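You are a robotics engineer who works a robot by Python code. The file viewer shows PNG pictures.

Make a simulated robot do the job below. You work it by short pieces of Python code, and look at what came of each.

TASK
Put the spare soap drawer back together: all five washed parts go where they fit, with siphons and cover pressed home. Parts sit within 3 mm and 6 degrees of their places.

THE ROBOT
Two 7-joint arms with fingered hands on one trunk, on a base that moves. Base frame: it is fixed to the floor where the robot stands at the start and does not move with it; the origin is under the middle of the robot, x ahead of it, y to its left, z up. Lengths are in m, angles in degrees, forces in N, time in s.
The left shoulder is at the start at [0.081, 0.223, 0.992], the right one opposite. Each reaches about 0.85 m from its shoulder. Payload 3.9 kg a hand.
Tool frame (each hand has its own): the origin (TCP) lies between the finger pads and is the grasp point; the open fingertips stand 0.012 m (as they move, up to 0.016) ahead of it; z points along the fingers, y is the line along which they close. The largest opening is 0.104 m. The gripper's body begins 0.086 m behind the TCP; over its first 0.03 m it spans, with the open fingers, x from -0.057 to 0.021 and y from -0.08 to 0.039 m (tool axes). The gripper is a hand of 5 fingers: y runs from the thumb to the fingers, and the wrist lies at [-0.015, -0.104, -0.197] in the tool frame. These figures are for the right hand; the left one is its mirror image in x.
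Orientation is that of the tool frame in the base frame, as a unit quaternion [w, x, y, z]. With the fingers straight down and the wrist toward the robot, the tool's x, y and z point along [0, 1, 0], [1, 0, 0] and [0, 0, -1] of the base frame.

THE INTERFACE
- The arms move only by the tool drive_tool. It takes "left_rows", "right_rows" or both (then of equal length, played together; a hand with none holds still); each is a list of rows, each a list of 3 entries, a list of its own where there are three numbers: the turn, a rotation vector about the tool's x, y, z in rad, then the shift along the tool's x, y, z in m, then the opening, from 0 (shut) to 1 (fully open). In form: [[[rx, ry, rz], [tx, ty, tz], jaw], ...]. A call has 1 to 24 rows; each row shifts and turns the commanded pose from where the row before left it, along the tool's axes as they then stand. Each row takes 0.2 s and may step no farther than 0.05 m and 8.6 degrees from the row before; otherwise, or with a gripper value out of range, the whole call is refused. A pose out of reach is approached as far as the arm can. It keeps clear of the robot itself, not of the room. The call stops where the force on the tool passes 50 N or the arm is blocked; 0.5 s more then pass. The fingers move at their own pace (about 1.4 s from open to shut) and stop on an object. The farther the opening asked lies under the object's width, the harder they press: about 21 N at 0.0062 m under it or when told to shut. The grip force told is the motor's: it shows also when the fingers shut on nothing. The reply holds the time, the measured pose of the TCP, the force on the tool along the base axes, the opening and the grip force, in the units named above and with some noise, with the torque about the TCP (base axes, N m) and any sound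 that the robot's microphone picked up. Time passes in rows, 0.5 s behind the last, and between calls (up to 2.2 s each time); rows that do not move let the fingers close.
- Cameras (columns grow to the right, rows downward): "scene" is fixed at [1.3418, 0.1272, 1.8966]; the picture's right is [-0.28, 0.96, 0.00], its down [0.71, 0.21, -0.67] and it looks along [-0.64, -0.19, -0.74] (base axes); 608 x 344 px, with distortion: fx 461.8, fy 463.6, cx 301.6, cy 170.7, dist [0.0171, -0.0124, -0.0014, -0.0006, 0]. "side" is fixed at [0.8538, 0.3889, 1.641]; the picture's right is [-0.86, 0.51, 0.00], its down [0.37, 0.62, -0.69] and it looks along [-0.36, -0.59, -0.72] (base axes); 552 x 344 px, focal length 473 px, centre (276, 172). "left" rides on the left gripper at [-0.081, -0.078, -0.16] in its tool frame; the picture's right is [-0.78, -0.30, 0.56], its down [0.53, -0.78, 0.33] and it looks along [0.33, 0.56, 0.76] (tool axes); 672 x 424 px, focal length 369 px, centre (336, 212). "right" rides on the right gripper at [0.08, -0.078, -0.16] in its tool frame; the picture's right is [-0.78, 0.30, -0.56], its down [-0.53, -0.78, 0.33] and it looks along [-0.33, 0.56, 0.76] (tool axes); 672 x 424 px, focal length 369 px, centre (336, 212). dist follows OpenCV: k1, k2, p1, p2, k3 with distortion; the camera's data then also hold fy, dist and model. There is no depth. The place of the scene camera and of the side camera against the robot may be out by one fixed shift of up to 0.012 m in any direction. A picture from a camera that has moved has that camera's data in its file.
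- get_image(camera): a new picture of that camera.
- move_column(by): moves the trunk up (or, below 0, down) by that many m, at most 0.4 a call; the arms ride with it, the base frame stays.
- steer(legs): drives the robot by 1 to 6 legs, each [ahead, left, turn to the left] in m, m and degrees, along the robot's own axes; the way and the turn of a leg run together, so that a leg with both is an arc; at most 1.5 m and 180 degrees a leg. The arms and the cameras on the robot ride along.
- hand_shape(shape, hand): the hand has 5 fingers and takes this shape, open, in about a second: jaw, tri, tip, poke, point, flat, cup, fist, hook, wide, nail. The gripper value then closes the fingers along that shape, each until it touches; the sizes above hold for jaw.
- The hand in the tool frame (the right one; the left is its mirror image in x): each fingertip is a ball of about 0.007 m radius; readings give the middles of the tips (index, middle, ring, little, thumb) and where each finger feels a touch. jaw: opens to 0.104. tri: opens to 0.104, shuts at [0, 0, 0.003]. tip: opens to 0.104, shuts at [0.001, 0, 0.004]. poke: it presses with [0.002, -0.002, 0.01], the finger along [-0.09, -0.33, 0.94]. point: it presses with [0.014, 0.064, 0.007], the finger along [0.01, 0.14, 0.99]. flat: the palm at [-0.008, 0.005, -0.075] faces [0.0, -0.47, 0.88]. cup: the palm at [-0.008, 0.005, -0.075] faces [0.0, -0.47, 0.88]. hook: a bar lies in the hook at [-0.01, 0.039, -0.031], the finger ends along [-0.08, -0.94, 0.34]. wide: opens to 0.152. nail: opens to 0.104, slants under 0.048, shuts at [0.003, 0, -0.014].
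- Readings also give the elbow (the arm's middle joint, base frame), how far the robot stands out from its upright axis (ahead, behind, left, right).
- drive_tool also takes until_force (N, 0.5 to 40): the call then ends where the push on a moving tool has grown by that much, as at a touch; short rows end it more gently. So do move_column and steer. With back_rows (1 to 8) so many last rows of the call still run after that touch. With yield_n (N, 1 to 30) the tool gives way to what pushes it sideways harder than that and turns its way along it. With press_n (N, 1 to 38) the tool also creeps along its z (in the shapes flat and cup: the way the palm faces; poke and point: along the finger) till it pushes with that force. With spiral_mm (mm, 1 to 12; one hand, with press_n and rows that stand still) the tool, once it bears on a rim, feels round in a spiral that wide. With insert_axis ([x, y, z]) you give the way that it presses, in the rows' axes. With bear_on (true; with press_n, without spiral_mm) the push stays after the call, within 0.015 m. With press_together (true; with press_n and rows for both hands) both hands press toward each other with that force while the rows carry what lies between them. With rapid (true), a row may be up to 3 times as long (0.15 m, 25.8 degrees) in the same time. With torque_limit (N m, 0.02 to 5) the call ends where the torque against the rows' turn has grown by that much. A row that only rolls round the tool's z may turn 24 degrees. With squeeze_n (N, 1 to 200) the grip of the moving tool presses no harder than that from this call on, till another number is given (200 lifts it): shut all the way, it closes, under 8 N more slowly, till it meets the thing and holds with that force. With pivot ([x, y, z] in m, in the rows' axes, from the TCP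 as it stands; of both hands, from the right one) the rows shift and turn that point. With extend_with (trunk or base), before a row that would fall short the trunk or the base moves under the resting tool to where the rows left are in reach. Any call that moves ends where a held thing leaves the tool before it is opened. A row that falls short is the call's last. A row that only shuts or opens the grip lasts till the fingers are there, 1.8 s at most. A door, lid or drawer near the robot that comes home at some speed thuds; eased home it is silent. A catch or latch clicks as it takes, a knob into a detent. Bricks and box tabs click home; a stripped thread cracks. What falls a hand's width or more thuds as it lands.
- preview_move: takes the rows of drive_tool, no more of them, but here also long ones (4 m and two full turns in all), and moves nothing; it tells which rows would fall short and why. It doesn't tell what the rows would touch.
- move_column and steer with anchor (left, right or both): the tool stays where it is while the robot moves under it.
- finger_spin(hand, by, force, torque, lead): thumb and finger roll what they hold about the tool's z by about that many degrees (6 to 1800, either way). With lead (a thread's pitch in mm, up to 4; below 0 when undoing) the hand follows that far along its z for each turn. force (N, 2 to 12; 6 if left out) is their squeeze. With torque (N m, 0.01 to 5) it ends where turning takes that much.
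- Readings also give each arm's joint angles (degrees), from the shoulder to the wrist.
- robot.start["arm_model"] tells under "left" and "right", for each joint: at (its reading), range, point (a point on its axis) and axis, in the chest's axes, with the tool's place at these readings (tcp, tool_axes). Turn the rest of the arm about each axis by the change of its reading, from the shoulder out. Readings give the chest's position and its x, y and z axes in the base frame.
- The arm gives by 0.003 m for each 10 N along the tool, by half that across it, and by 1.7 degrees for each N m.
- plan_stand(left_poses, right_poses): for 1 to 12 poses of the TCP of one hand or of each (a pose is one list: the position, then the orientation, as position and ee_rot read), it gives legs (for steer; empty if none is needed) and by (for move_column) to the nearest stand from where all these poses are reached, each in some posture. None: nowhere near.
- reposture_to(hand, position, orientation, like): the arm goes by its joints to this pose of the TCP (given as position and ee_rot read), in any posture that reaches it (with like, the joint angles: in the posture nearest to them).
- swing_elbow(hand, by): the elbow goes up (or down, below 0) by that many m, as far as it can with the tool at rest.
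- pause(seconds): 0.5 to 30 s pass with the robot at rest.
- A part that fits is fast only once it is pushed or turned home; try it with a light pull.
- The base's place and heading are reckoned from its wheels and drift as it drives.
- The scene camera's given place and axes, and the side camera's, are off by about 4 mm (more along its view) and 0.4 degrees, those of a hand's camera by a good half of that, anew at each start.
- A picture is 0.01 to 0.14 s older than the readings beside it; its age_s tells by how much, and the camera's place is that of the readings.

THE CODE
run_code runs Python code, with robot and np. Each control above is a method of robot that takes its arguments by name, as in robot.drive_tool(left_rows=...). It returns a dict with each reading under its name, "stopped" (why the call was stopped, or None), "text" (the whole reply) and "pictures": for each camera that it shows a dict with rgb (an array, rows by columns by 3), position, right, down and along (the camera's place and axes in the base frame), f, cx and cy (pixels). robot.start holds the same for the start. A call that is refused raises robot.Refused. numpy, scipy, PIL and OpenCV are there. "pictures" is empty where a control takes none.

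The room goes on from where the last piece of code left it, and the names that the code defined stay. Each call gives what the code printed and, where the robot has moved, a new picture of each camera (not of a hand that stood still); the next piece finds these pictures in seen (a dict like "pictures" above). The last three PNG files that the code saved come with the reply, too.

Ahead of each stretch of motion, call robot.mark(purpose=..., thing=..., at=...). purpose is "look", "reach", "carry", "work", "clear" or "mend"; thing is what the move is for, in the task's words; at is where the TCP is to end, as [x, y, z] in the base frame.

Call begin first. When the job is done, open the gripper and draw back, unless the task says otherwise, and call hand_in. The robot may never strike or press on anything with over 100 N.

Request:
begin()

```text
The code runs in /workdir/runs/start0.
time_s: 0.0
left_position: [0.458, 0.0594, 1.103]
left_ee_rot: [-0.002, 0.707, 0.707, 0.0]
left_ft_force: [-1.0, -0.4, 0.0]
left_ft_torque: [-0.02, -0.03, 0.01]
left_width: 0.1037
left_finger_force: 0.0
left_shape: jaw
left_fingertips: [[-0.006, 0.0585, 0.003], [0.0117, 0.0591, 0.0038], [0.0278, 0.0606, -0.0001], [0.0436, 0.057, -0.019], [0.0005, -0.0591, 0.0015]]
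left_joint angles: [131.6, 22.9, -61.9, 99.9, 84.6, -115.3, 73.6]
left_elbow: [0.3501, 0.3366, 1.1412]
right_position: [0.4395, -0.3335, 1.1269]
right_ee_rot: [0.0, 0.707, 0.707, 0.0]
right_ft_force: [0.6, 0.4, -0.6]
right_ft_torque: [0.01, 0.0, 0.02]
right_width: 0.1037
right_finger_force: 0.1
right_shape: jaw
right_fingertips: [[0.0064, 0.0583, 0.0025], [-0.0105, 0.0595, 0.0041], [-0.028, 0.0592, 0.0006], [-0.0427, 0.0567, -0.0194], [0.0001, -0.0586, 0.0029]]
right_joint angles: [133.1, 60.7, -57.7, 100.1, -89.8, 115.3, -141.7]
right_elbow: [0.2291, -0.4993, 1.0875]
trunk travel left (down, up): [-0.125, 0.266]
robot x, y, heading: [0.0004, -0.0012, -0.1]
stands out: [0.535, 0.439, 0.405, 0.578]
chest position: [0.044, -0.0009, 1.0023]
chest axes: [[0.968, 0.0003, -0.2508], [0.0, 1.0, 0.0012], [0.2508, -0.0012, 0.968]]
at 0 s; pictures: scene, right, left, side
```

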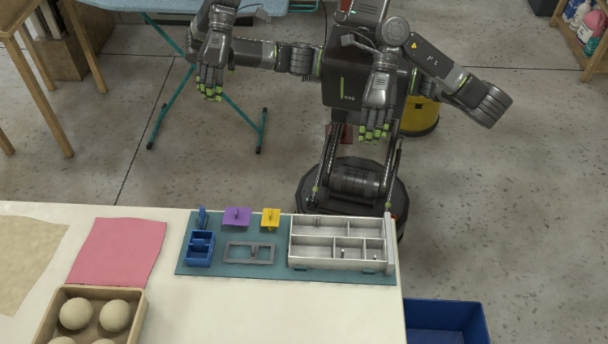

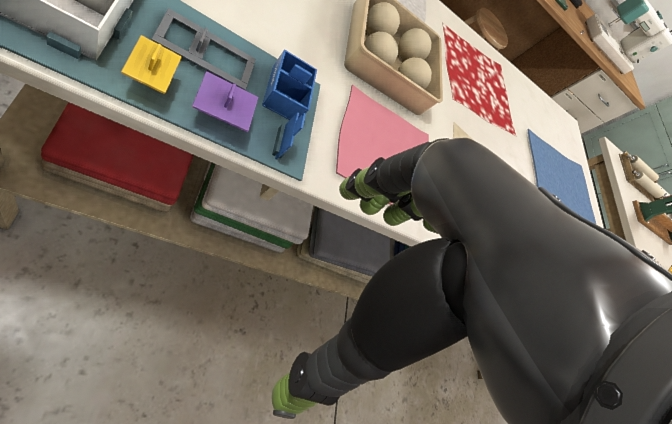

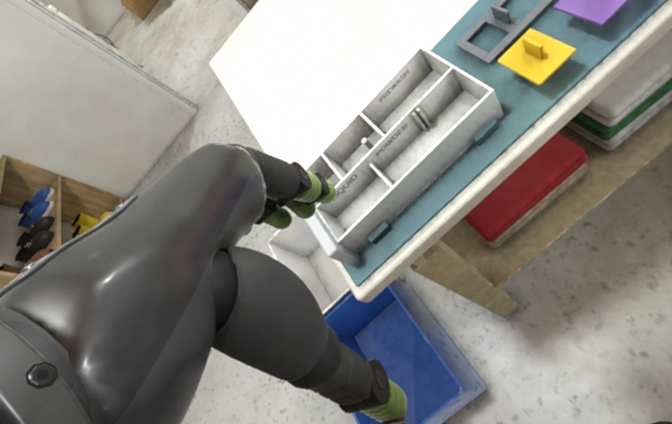

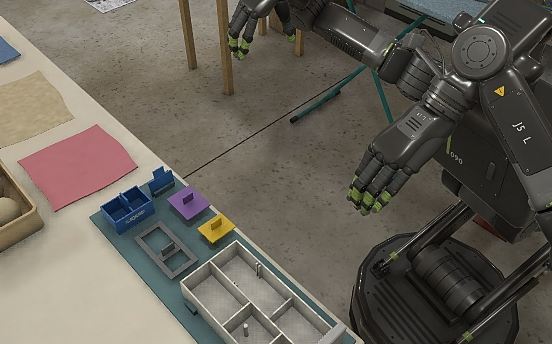

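```python
from PIL import Image
import cv2, pickle
print(robot.start.keys())
P0=robot.start['pictures']
for k,v in P0.items():
    print(k,{a:(b if a!='rgb' else b.shape) for a,b in v.items()})
def crop(p,box,s,name):
    rgb=p['rgb'] if isinstance(p,dict) else p
    im=Image.fromarray(np.asarray(rgb).astype(np.uint8)).crop(box)
    im=im.resize((im.width*s,im.height*s),Image.BICUBIC); im.save(name); return im
crop(P0['scene'],(165,190,415,300),6,'a.png')
crop(P0['side'],(80,155,370,344),5,'b.png')
crop(P0['right'],(0,0,340,200),4,'c.png')
print(robot.start['arm_model'])
```

```text
dict_keys(['stopped', 'text', 'time_s', 'left_position', 'left_ee_rot', 'left_ft_force', 'left_ft_torque', 'left_width', 'left_finger_force', 'left_shape', 'left_fingertips', 'left_joint angles', 'left_elbow', 'right_position', 'right_ee_rot', 'right_ft_force', 'right_ft_torque', 'right_width', 'right_finger_force', 'right_shape', 'right_fingertips', 'right_joint angles', 'right_elbow', 'trunk travel left (down, up)', 'robot x, y, heading', 'stands out', 'chest position', 'chest axes', 'pictures', 'arm_model'])
scene {'position': array([1.3418, 0.1272, 1.8966]), 'right': array([-0.2764,  0.961 ,  0.    ]), 'down': array([ 0.713 ,  0.2051, -0.6705]), 'along': array([-0.6443, -0.1853, -0.742 ]), 'f': 461.8, 'cx': 301.6, 'cy': 170.7, 'fy': 463.6, 'dist': array([ 0.0171, -0.0124, -0.0014, -0.0006,  0.    ]), 'model': 'radial', 'age_s': 0.024, 'rgb': (344, 608, 3)}
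right {'position': array([ 0.3626, -0.2518,  1.2854]), 'right': array([ 0.2978, -0.7751,  0.5573]), 'down': array([-0.7763, -0.5363, -0.3312]), 'along': array([ 0.5557, -0.3339, -0.7615]), 'f': 368.6, 'cx': 336.0, 'cy': 212.0, 'age_s': 0.051, 'rgb': (424, 672, 3)}
left {'position': array([ 0.3818, -0.0197,  1.2621]), 'right': array([-0.2972, -0.775 , -0.5578]), 'down': array([-0.7774,  0.5356, -0.3299]), 'along': array([ 0.5543,  0.3356, -0.7616]), 'f': 368.6, 'cx': 336.0, 'cy': 212.0, 'age_s': 0.047, 'rgb': (424, 672, 3)}
side {'position': array([0.8538, 0.3889, 1.641 ]), 'right': array([-0.8573,  0.5148,  0.    ]), 'down': array([ 0.3712,  0.6181, -0.6929]), 'along': array([-0.3567, -0.594 , -0.721 ]), 'f': 472.6, 'cx': 276.0, 'cy': 172.0, 'age_s': 0.045, 'rgb': (344, 552, 3)}
{'left': {'at': [131.65, 22.86, -61.93, 99.87, 84.59, -115.26, 73.57], 'range': [[-66.0, 170.0], [-23.0, 147.0], [-147.0, 147.0], [2.0, 144.0], [-164.0, 164.0], [-115.0, 115.0], [-172.0, 172.0]], 'point': [[0.0378, 0.1548, 0.0001], [0.0379, 0.2243, 0.0], [0.1054, 0.2625, 0.0603], [0.2619, 0.3354, 0.2125], [0.2583, 0.2564, 0.2717], [0.2223, 0.0781, 0.3676], [0.2654, 0.0781, 0.3335]], 'axis': [[-0.0003, -1.0, 0.0012], [-0.6661, 0.0011, 0.7458], [-0.6874, -0.3889, -0.6134], [0.724, -0.4344, -0.5359], [0.175, 0.8671, -0.4665], [-0.596, -0.2838, -0.7512], [-0.7834, 0.0003, 0.6215]], 'slides': [False, False, False, False, False, False, False], 'tcp': [0.373, 0.063, 0.203], 'tool_axes': [[-0.0004, 1.0, -0.0009], [0.9678, 0.0006, 0.2516], [0.2516, -0.0008, -0.9678]]}, 'right': {'at': [133.07, 60.67, -57.73, 100.15, -89.82, 115.28, -141.67], 'range': [[-66.0, 170.0], [-23.0, 147.0], [-147.0, 147.0], [2.0, 144.0], [-164.0, 164.0], [-115.0, 115.0], [-172.0, 172.0]], 'point': [[0.0377, -0.1523, 0.0004], [0.0377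, -0.2218, 0.0005], [0.0728, -0.3075, 0.0336], [0.158, -0.499, 0.1285], [0.176, -0.4603, 0.2177], [0.1979, -0.3447, 0.3863], [0.241, -0.3448, 0.3522]], 'axis': [[-0.0003, -1.0, 0.0012], [0.6845, -0.0011, -0.729], [0.3568, -0.8716, 0.3363], [-0.9182, -0.2609, 0.2981], [0.1065, 0.5622, 0.8201], [-0.3844, 0.784, -0.4874], [0.7837, -0.0019, -0.6212]], 'slides': [False, False, False, False, False, False, False], 'tcp': [0.3487, -0.3302, 0.2217], 'tool_axes': [[0.001, 1.0, -0.0018], [0.9677, -0.0005, 0.252], [0.252, -0.002, -0.9677]]}}
at 0 s; pictures: a.png, b.png, c.png
```

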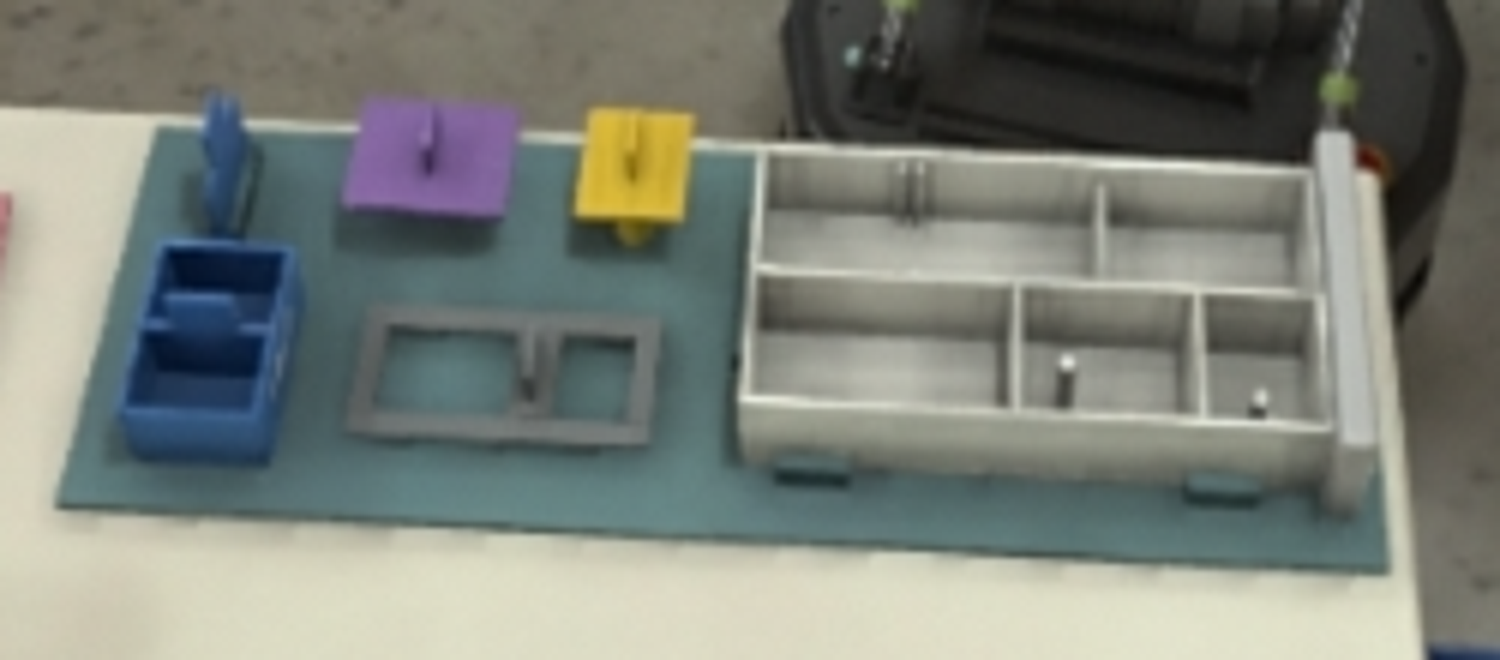

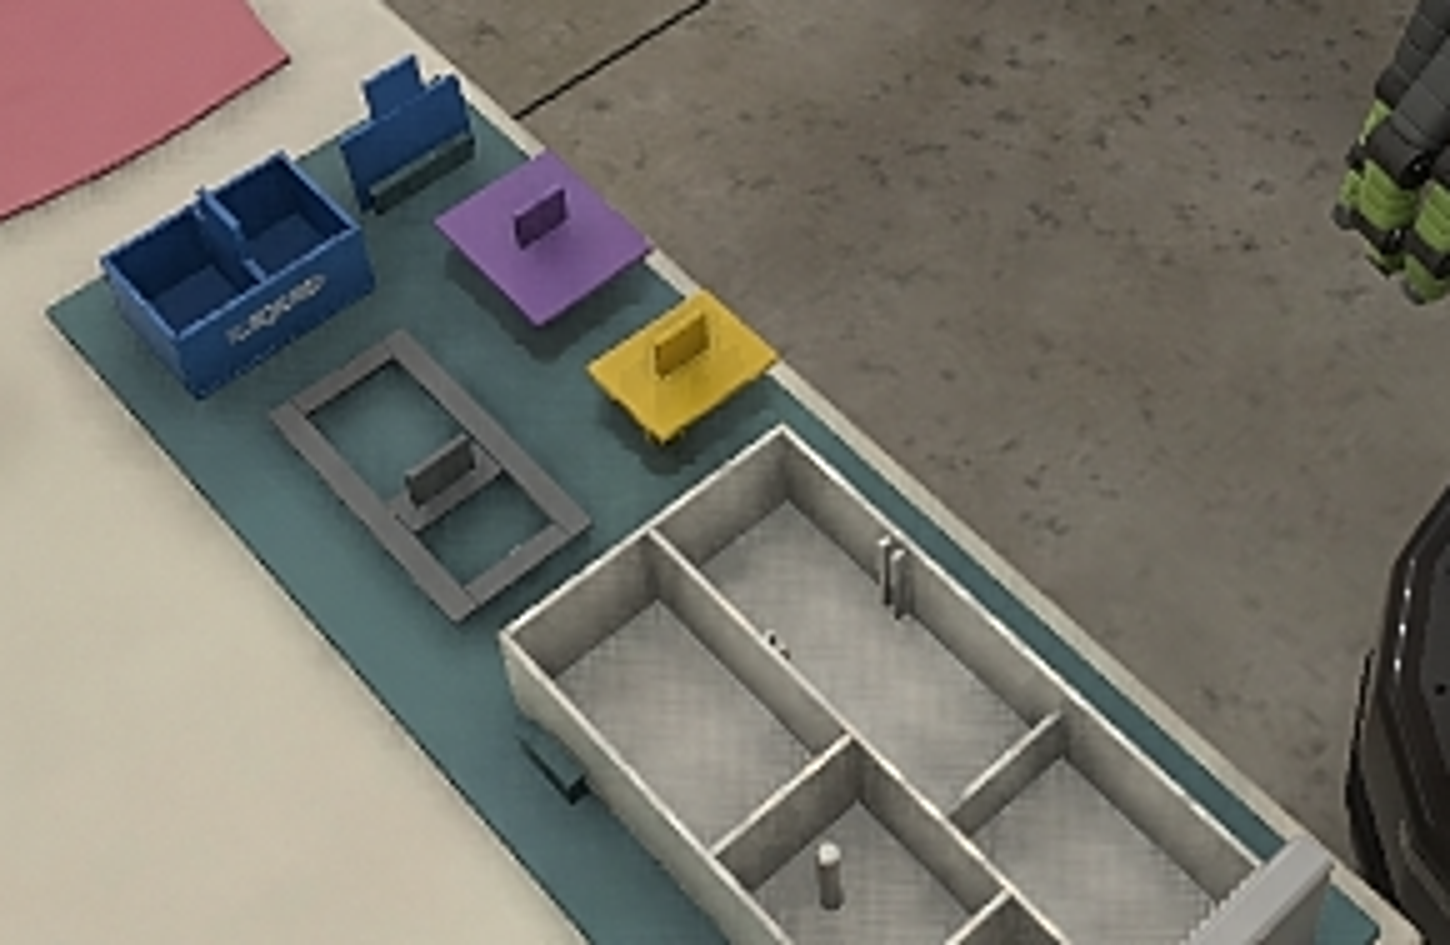

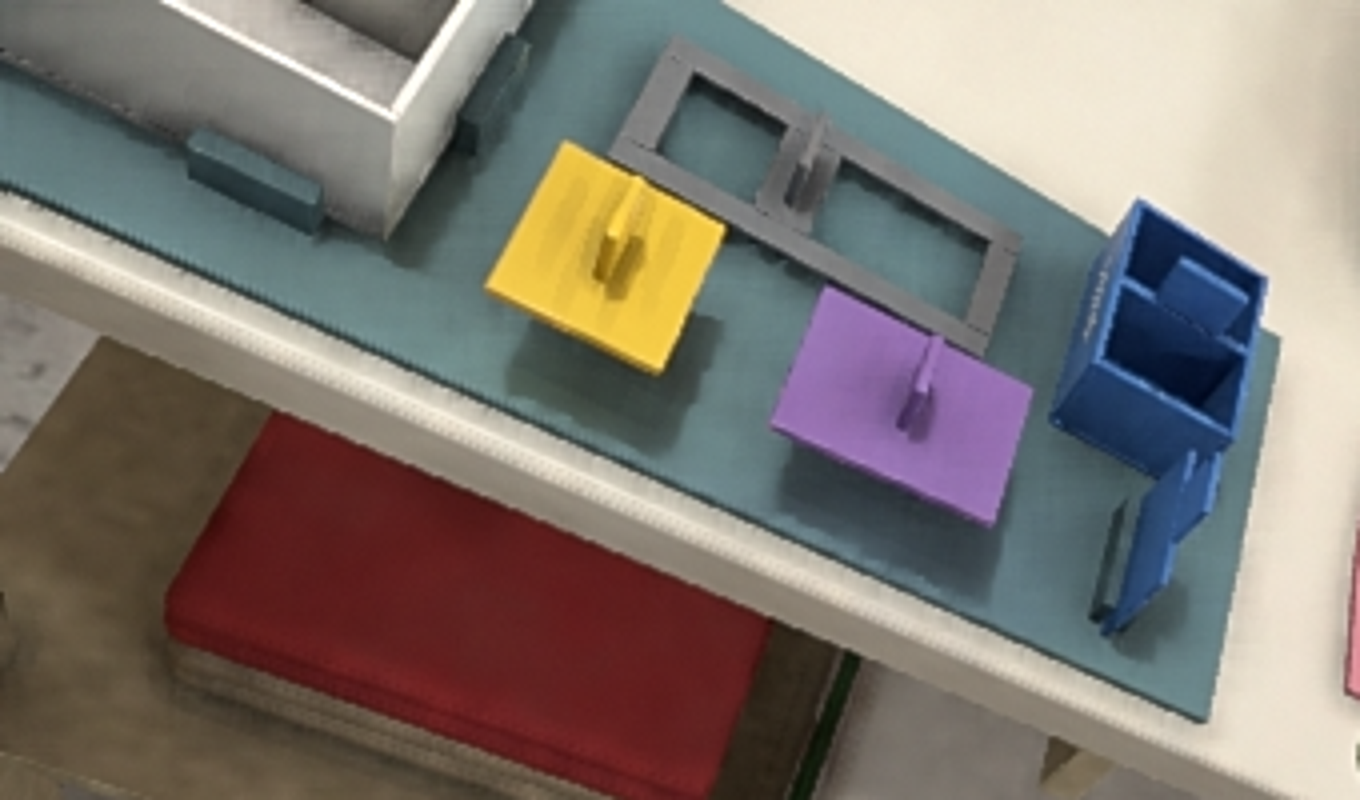

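```python
crop(P0['left'],(280,30,520,290),5,'a.png')
crop(P0['left'],(430,0,672,120),6,'b.png')
```

```text
at 0 s; pictures: a.png, b.png
```

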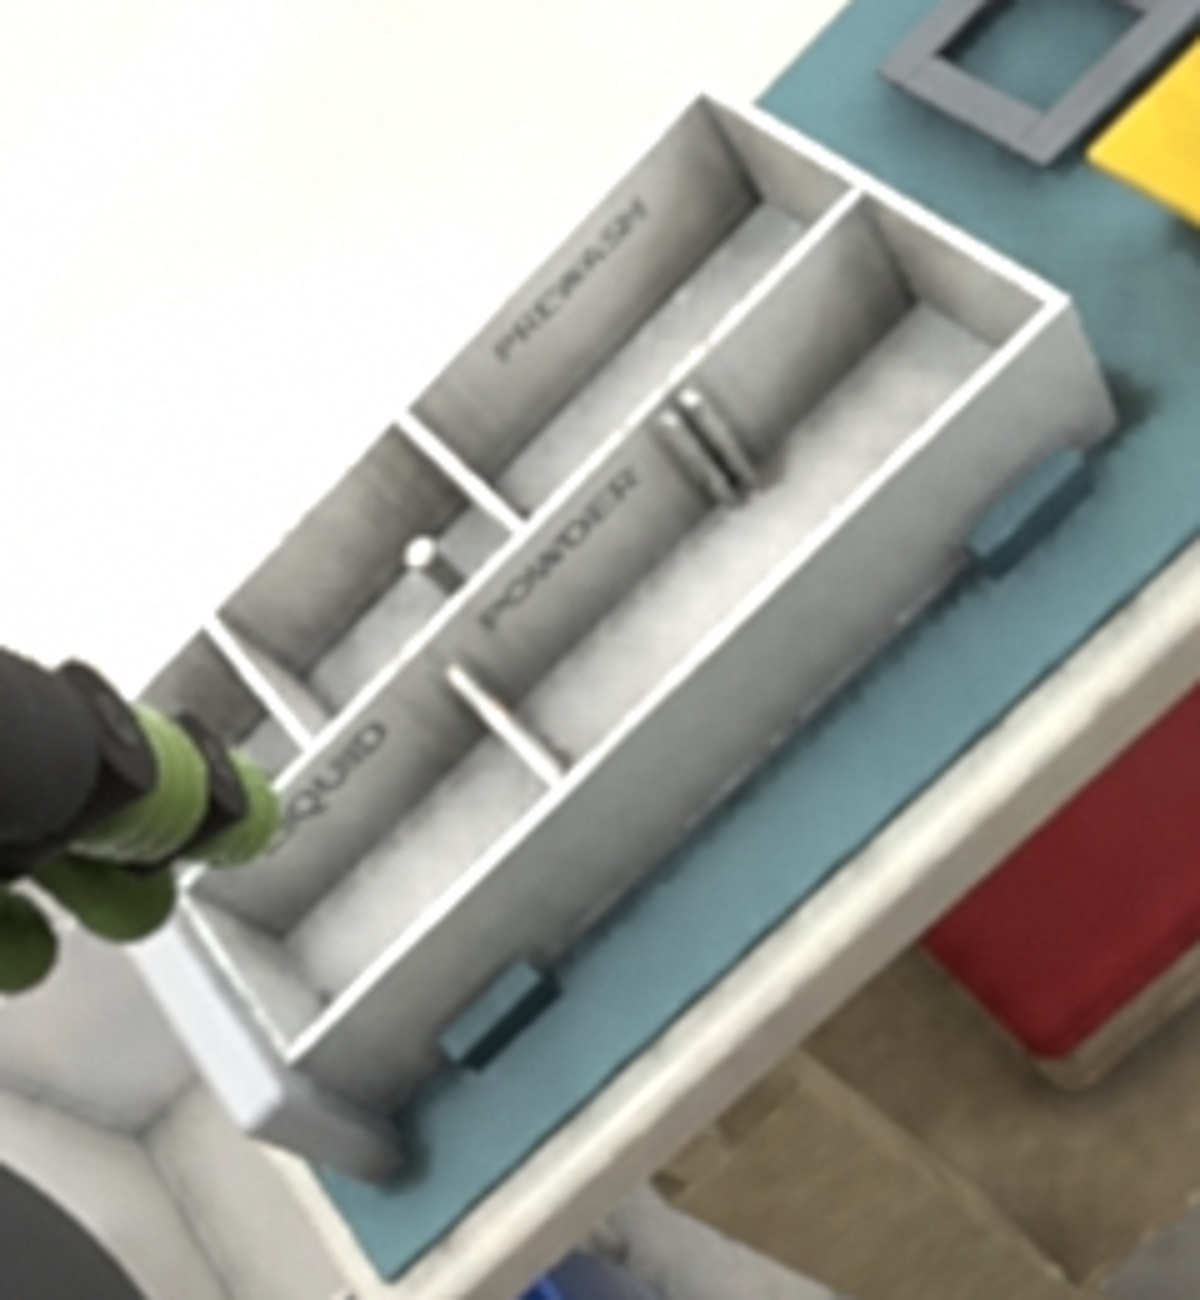

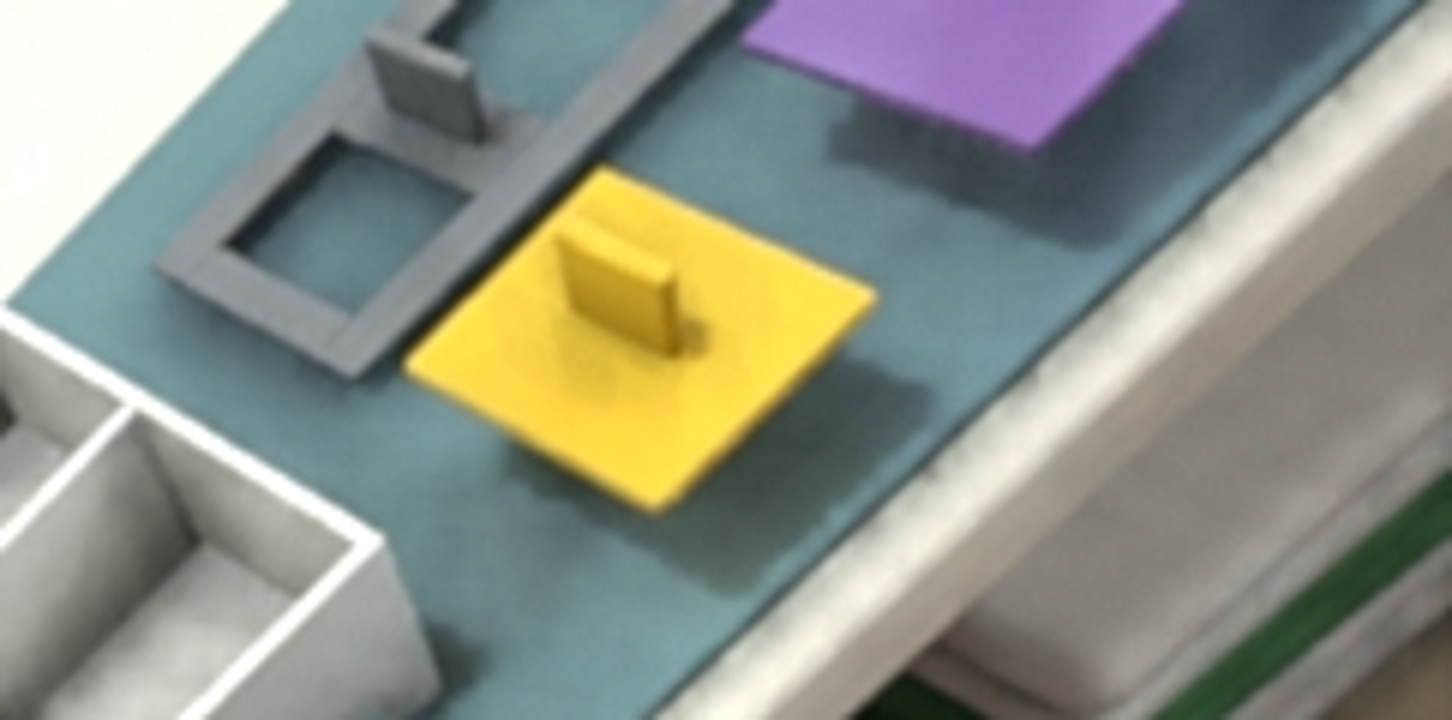

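```python
from scipy.spatial.transform import Rotation as Rot
from scipy.optimize import least_squares
from PIL import ImageDraw
r=robot.get_image(camera='scene'); print(r.keys()); print(r['text'])
def getavg(cam,n=8):
    acc=[];ps=[]
    for i in range(n):
        r=robot.get_image(camera=cam); p=r['pictures'][cam]; acc.append(p['rgb'].astype(float)); ps.append(p)
    q=dict(ps[-1]); q['rgb']=np.mean(acc,0)
    for k in ['position','right','down','along']:
        q[k]=np.mean([np.array(p[k]) for p in ps],0)
    return q
A={c:getavg(c,10) for c in ['scene','side','left','right']}
for k,v in A.items(): print(k,v['position'],v['right'],v['down'],v['along'])
def cam_R(p):
    M=np.array([p['right'],p['down'],p['along']],float)
    u,s,vt=np.linalg.svd(M); return u@vt
def proj(p,X):
    X=np.atleast_2d(X); c=(X-np.array(p['position']))@cam_R(p).T
    x=c[:,0]/c[:,2]; y=c[:,1]/c[:,2]
    if 'dist' in p:
        k1,k2,p1,p2,k3=p['dist']; r2=x*x+y*y; g=1+k1*r2+k2*r2**2+k3*r2**3
        x,y=x*g+2*p1*x*y+p2*(r2+2*x*x), y*g+p1*(r2+2*y*y)+2*p2*x*y
    return np.c_[p['f']*x+p['cx'],p.get('fy',p['f'])*y+p['cy']]
def ray(p,uv):
    K=np.array([[p['f'],0,p['cx']],[0,p.get('fy',p['f']),p['cy']],[0,0,1]])
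    xy=cv2.undistortPoints(np.array([[uv]],float),K,np.array(p.get('dist',np.zeros(5)),float))[0,0]
    d=cam_R(p).T@np.array([xy[0],xy[1],1]); return np.array(p['position']),d/np.linalg.norm(d)
def onz(p,uv,z):
    o,d=ray(p,uv); return o+d*(z-o[2])/d[2]
def tri(obs):
    M=np.zeros((3,3));b=np.zeros(3)
    for p,uv in obs:
        o,d=ray(p,uv); Q=np.eye(3)-np.outer(d,d); M+=Q; b+=Q@o
    X=np.linalg.solve(M,b)
    return X,[np.round(proj(p,X)[0]-uv,1) for p,uv in obs]
def zoom(p,box,s,name,pts=None,segs=None,gamma=1.0,grid=10):
    rgb=np.clip(np.asarray(p['rgb'],float)/255,0,1)**gamma*255
    x0,y0,x1,y1=box
    im=cv2.resize(rgb[y0:y1,x0:x1].astype(np.float32),None,fx=s,fy=s,interpolation=cv2.INTER_CUBIC)
    im=Image.fromarray(np.clip(im,0,255).astype(np.uint8)); d=ImageDraw.Draw(im)
    T=lambda uv:((uv[0]-x0+0.5)*s-0.5,(uv[1]-y0+0.5)*s-0.5)
    if grid:
        for x in range((x0//grid+1)*grid,x1,grid):
            X=T((x,0))[0]; d.line([(X,0),(X,8)],fill=(255,0,0)); d.text((X+2,8),str(x),fill=(255,0,0))
        for y in range((y0//grid+1)*grid,y1,grid):
            Y=T((0,y))[1]; d.line([(0,Y),(8,Y)],fill=(255,0,0)); d.text((10,Y-5),str(y),fill=(255,0,0))
    if pts is not None:
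        for uv in proj(p,pts):
            X,Y=T(uv); d.ellipse([X-2,Y-2,X+2,Y+2],outline=(255,0,0))
    if segs is not None:
        for a,b in segs:
            uv=proj(p,np.array([a,b])); d.line([T(uv[0]),T(uv[1])],fill=(255,0,0))
    im.save(name)
def Z(box,s,X,Y): return np.array([(X+0.5)/s-0.5+box[0],(Y+0.5)/s-0.5+box[1]])
zoom(A['scene'],(170,195,290,285),12,'a.png')
zoom(A['scene'],(280,200,405,290),12,'b.png')
zoom(A['side'],(85,160,245,285),9,'c.png')
```

```text
dict_keys(['stopped', 'text', 'taken', 'pictures'])
taken
scene [1.3418 0.1272 1.8966] [-0.2764  0.961   0.    ] [ 0.713   0.2051 -0.6705] [-0.6443 -0.1853 -0.742 ]
side [0.8538 0.3889 1.641 ] [-0.8573  0.5148  0.    ] [ 0.3712  0.6181 -0.6929] [-0.3567 -0.594  -0.721 ]
left [ 0.3818 -0.0197  1.2621] [-0.2972 -0.775  -0.5578] [-0.7774  0.5356 -0.3299] [ 0.5543  0.3356 -0.7616]
right [ 0.3626 -0.2518  1.2854] [ 0.2978 -0.7751  0.5573] [-0.7763 -0.5363 -0.3312] [ 0.5557 -0.3339 -0.7615]
at 0 s; pictures: a.png, b.png, c.png
```

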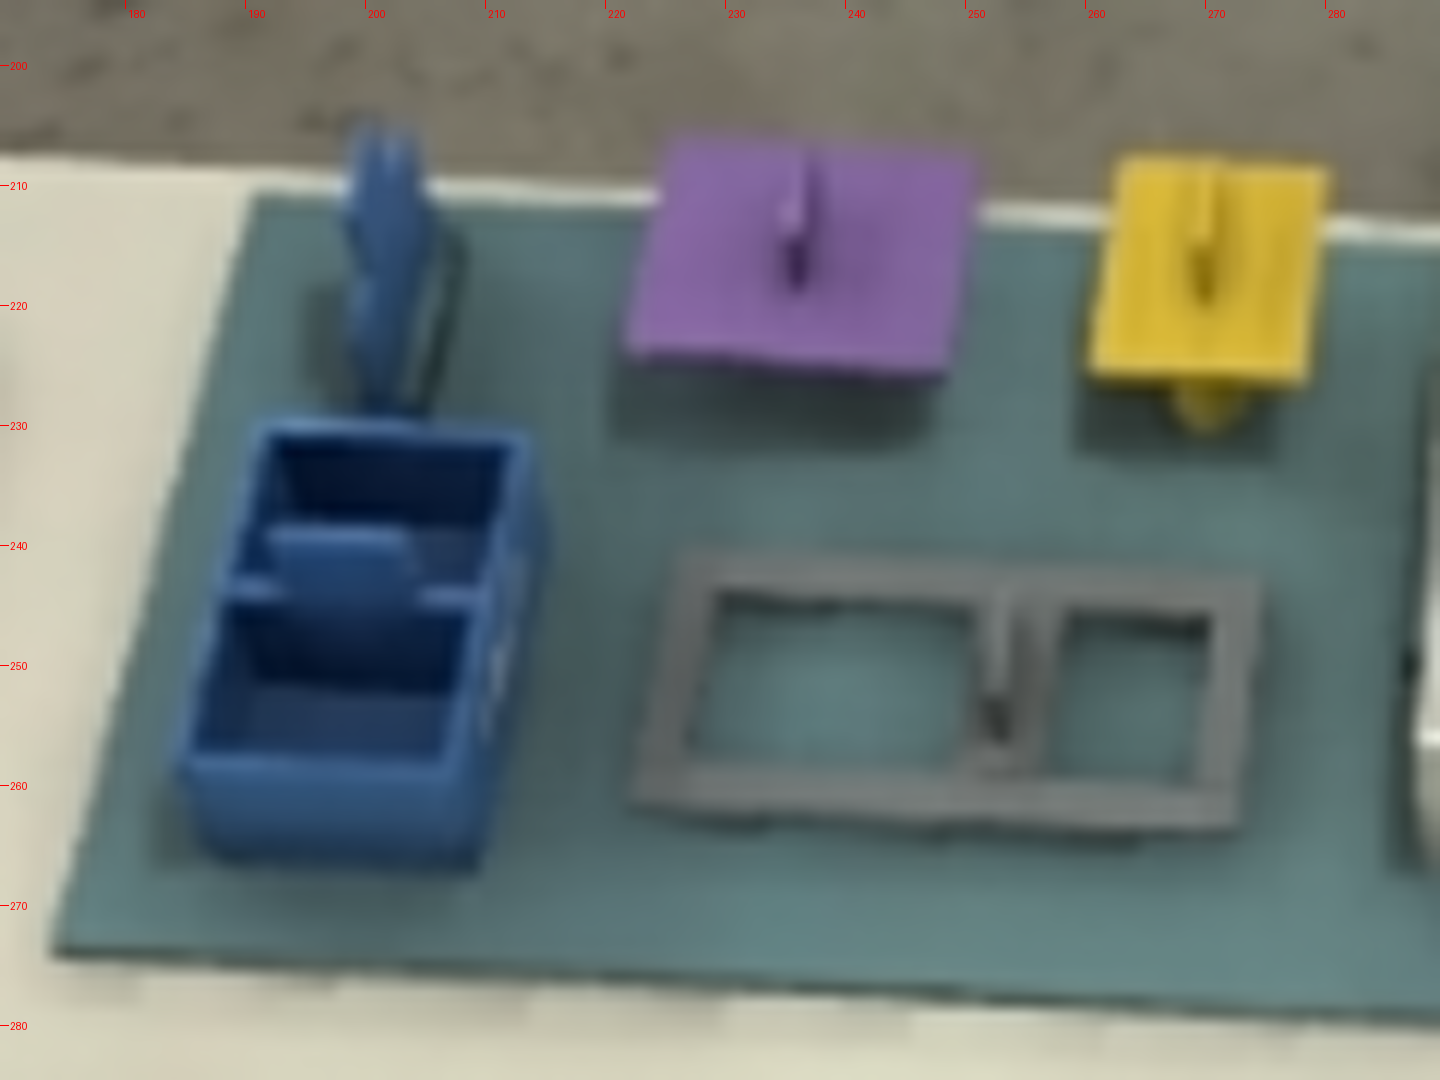

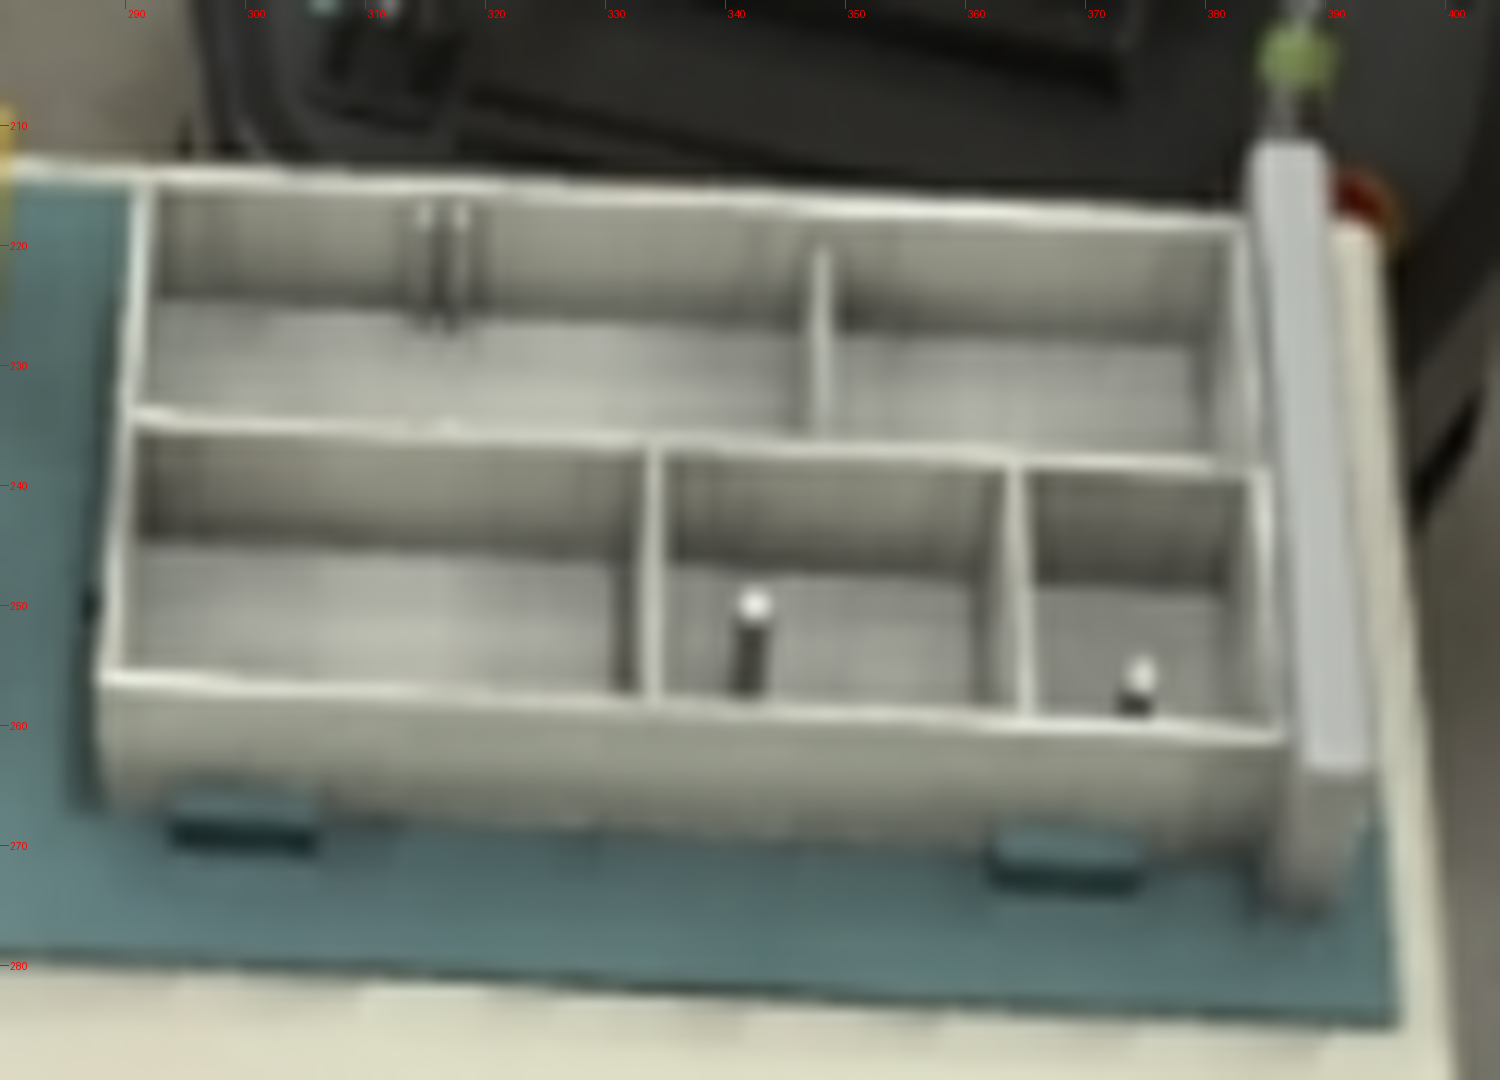

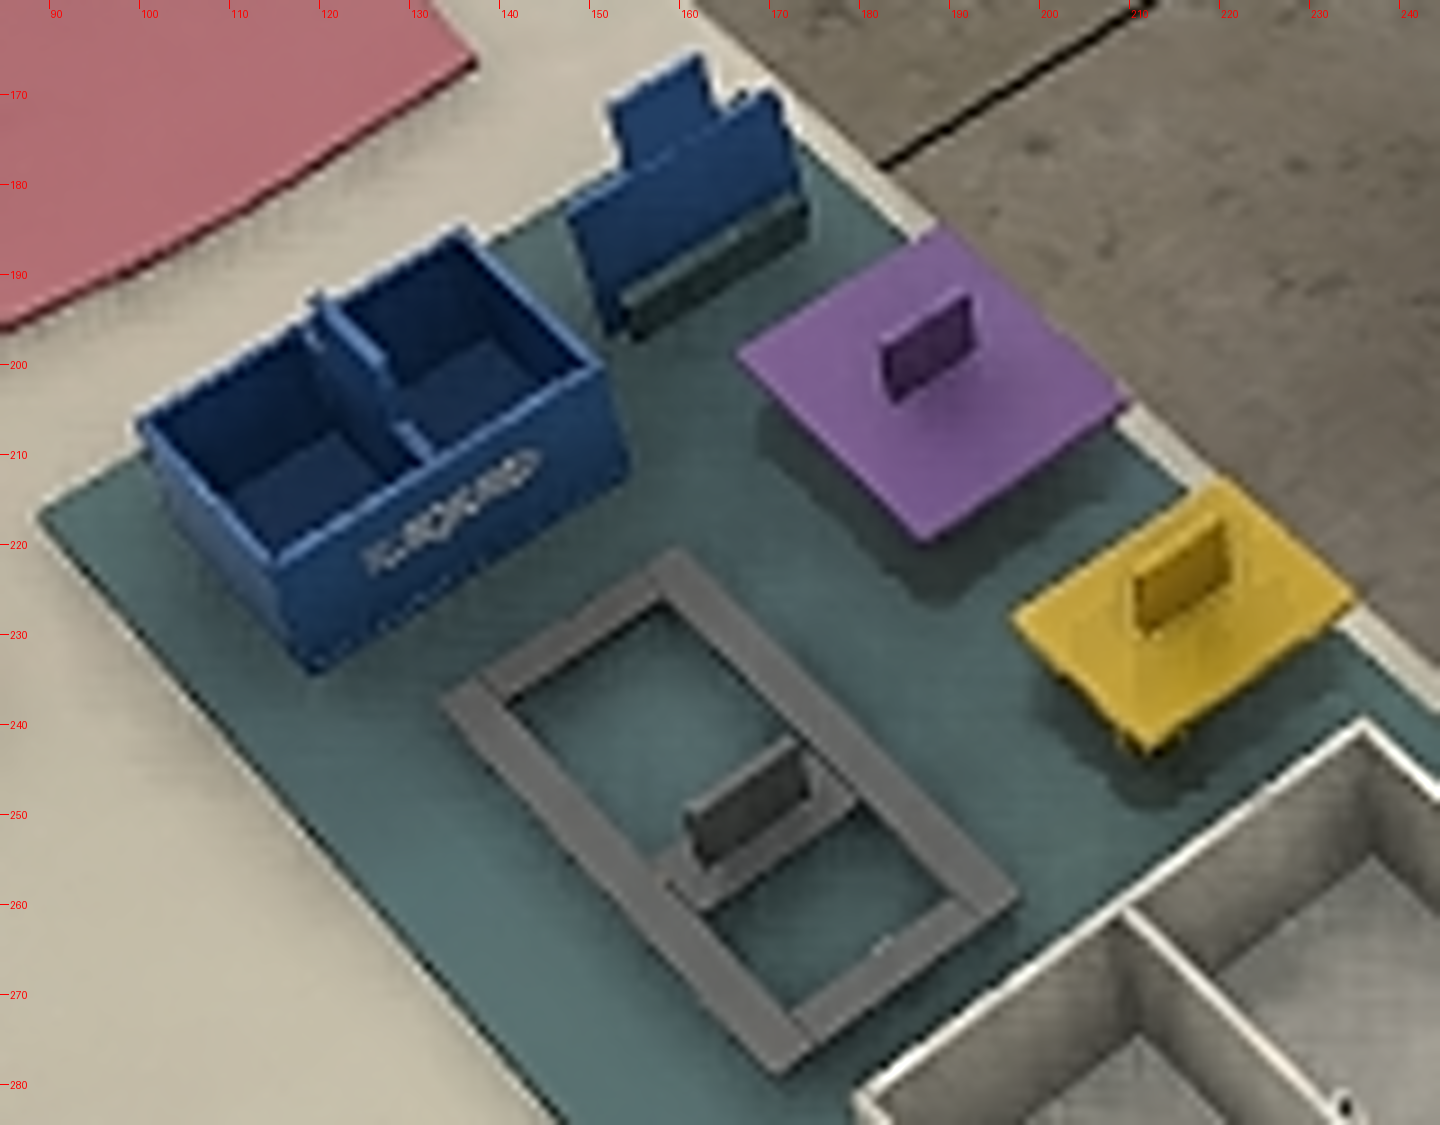

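```python
zoom(A['side'],(175,230,365,344),8,'a.png')
zoom(A['right'],(110,0,330,190),7,'b.png',gamma=0.8)
zoom(A['left'],(380,30,600,160),7,'c.png',gamma=1.6)
```

```text
at 0 s; pictures: a.png, b.png, c.png
```

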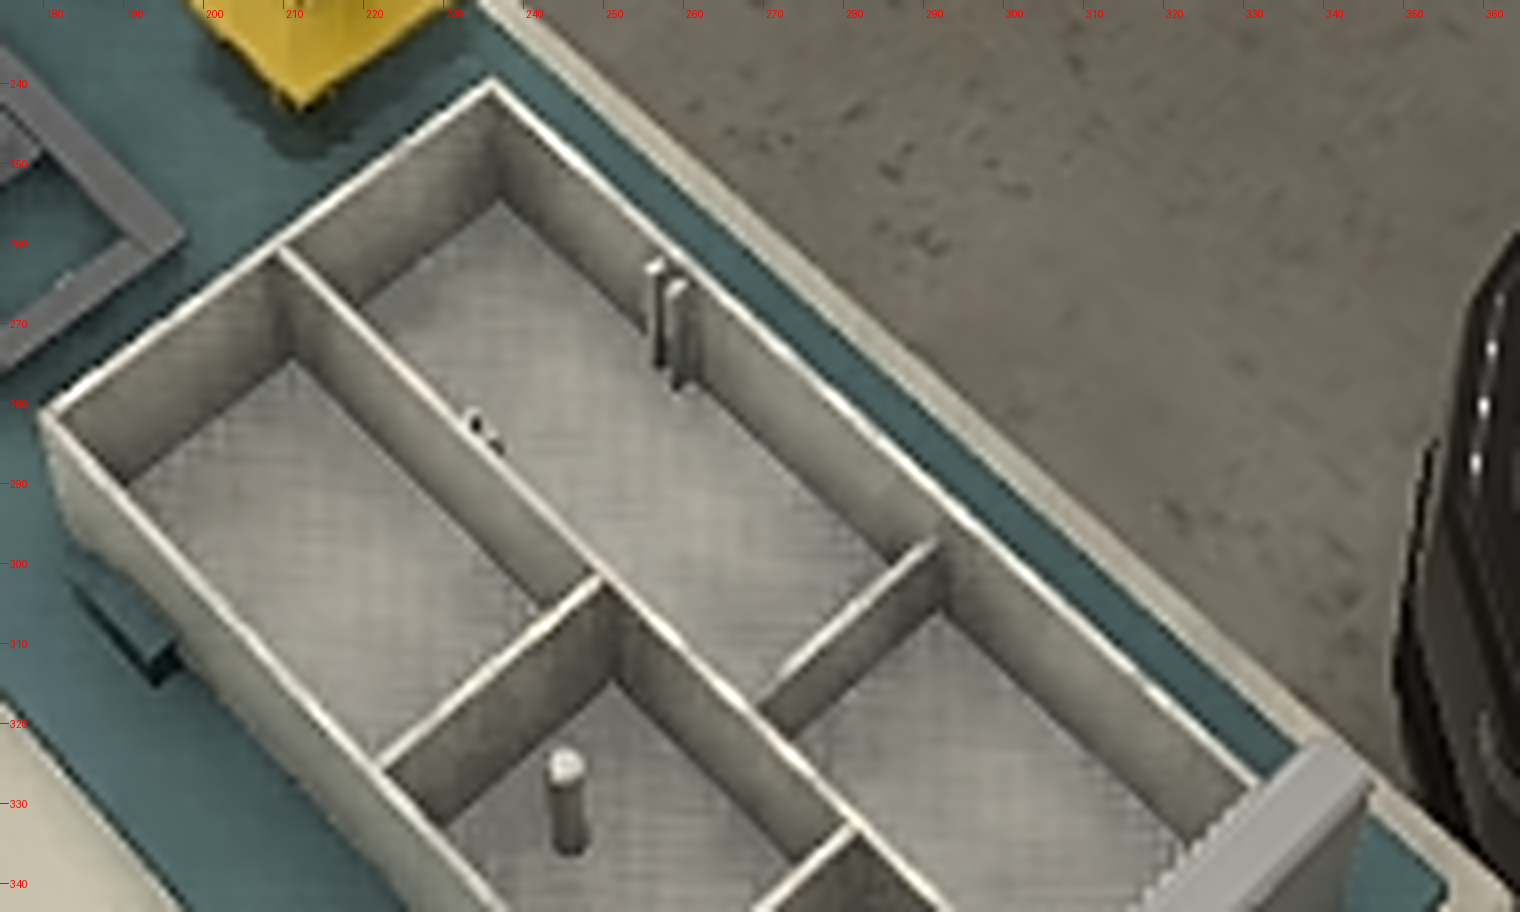

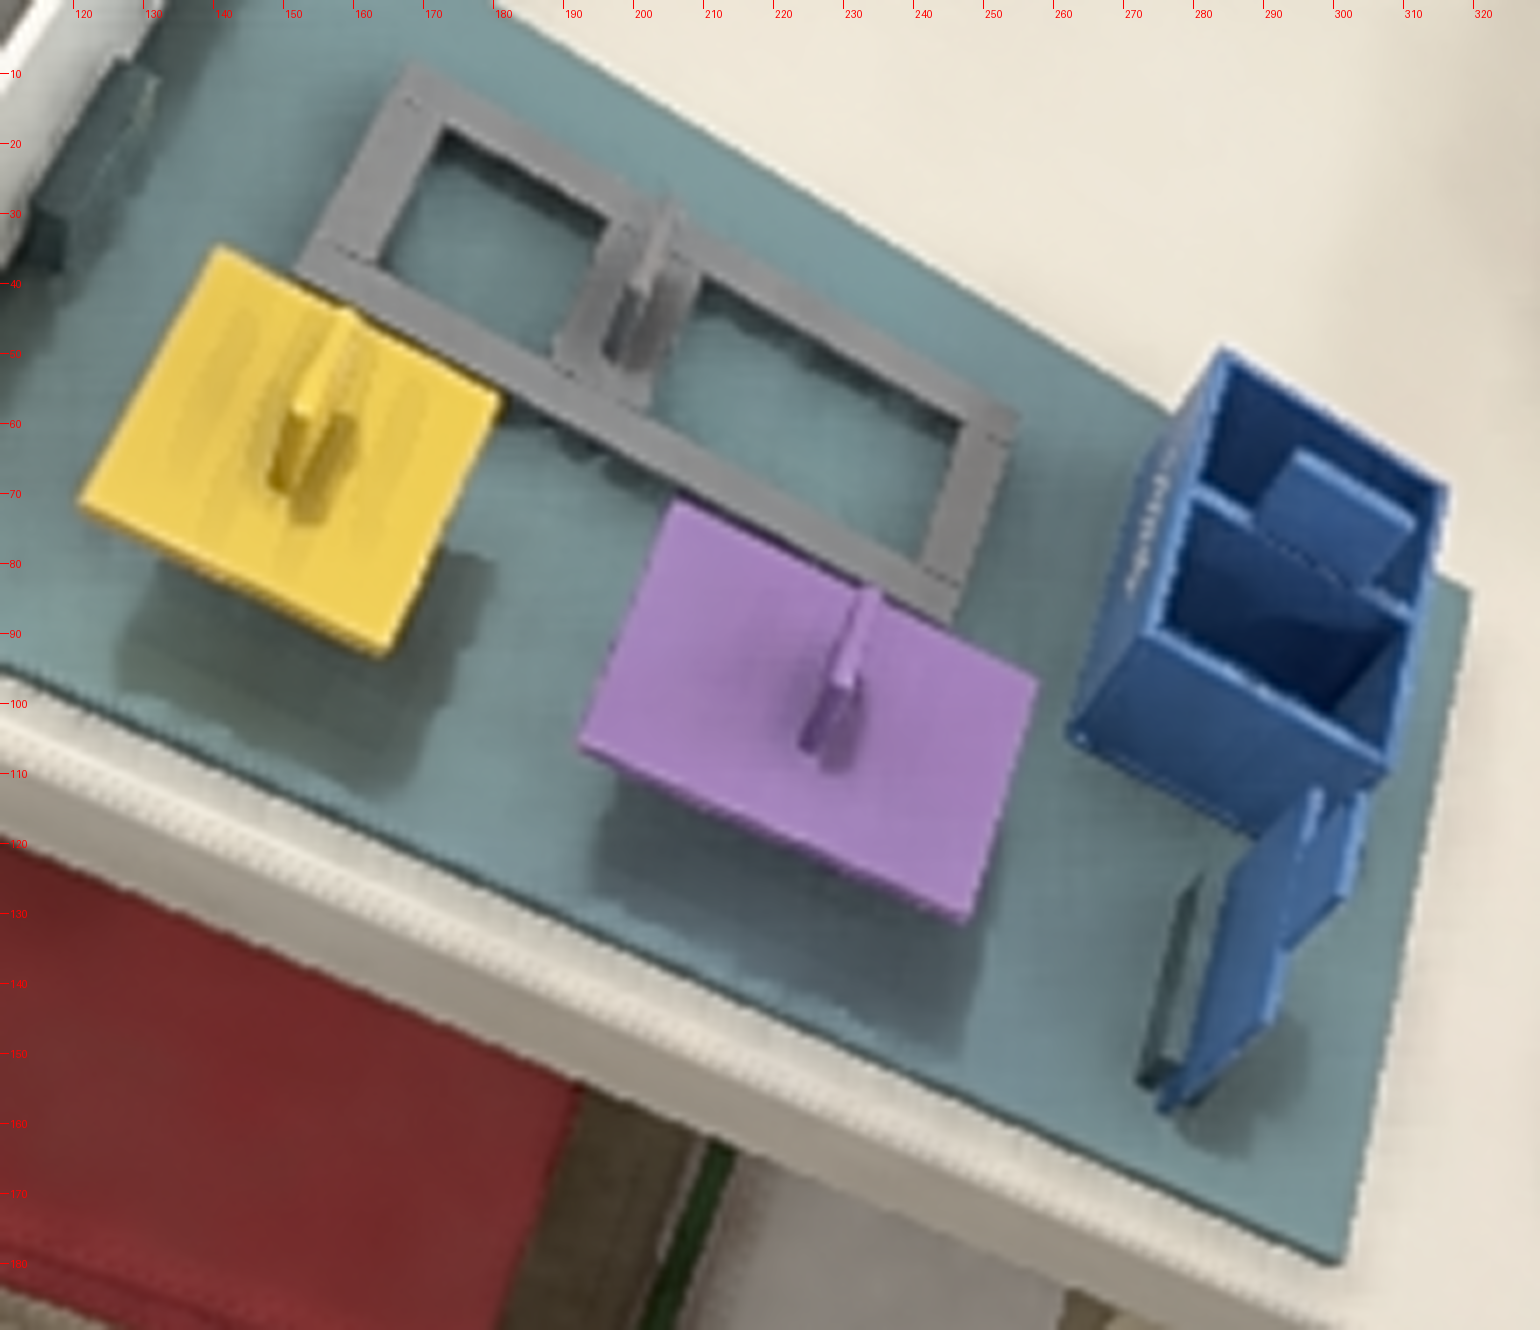

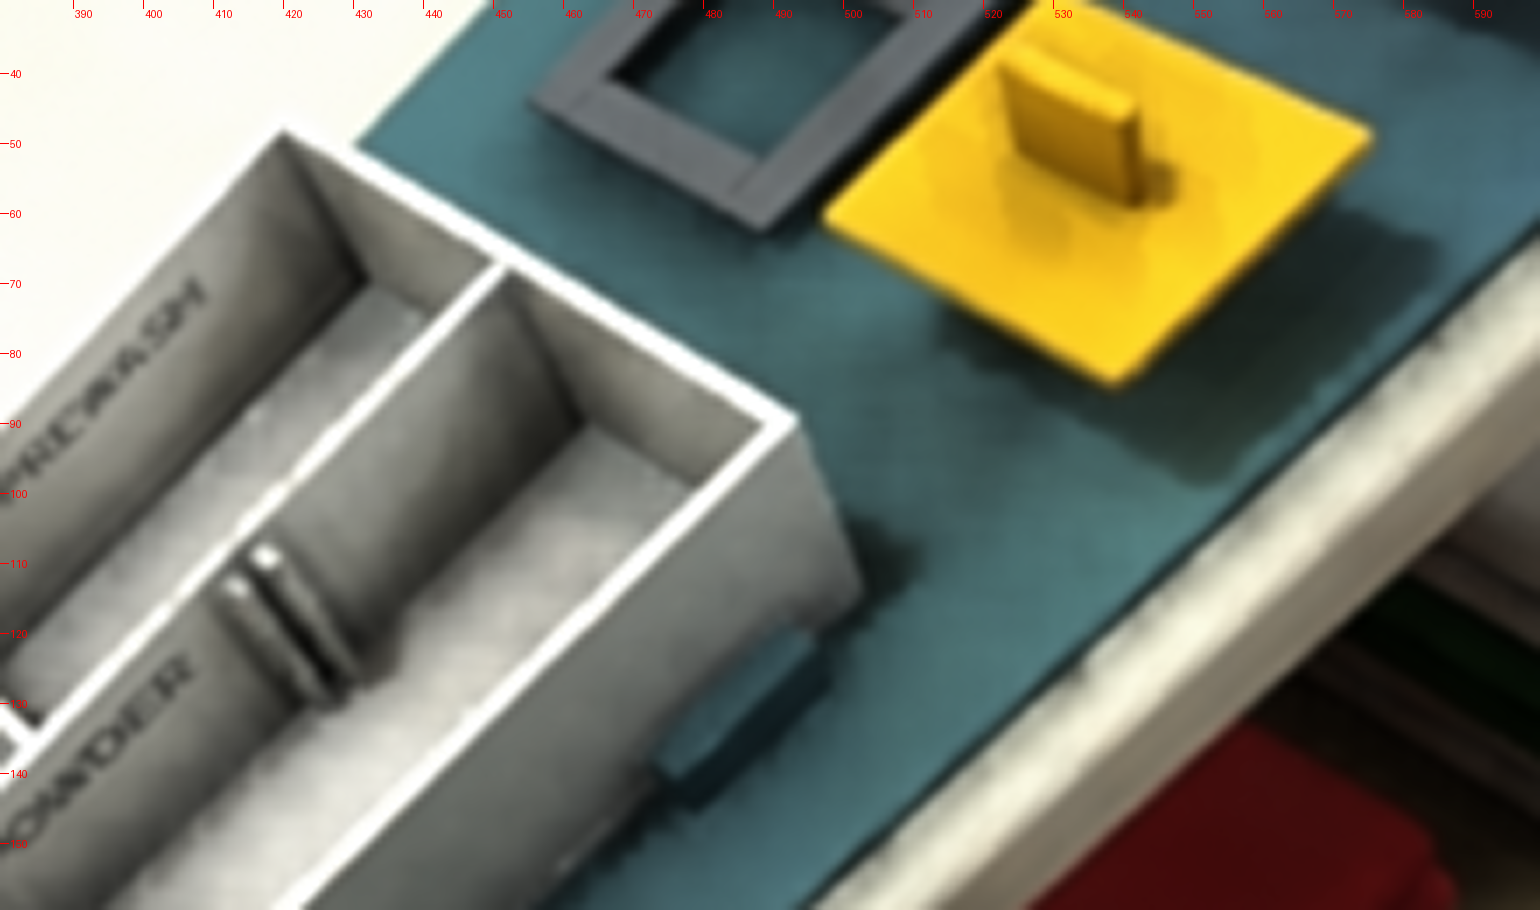

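```python
zoom(A['left'],(295,100,435,295),7,'a.png',gamma=2)
zoom(A['right'],(0,0,150,80),9,'b.png',gamma=1)
zoom(A['left'],(440,0,672,100),6,'c.png',gamma=1.2)
```

```text
at 0 s; pictures: a.png, b.png, c.png
```

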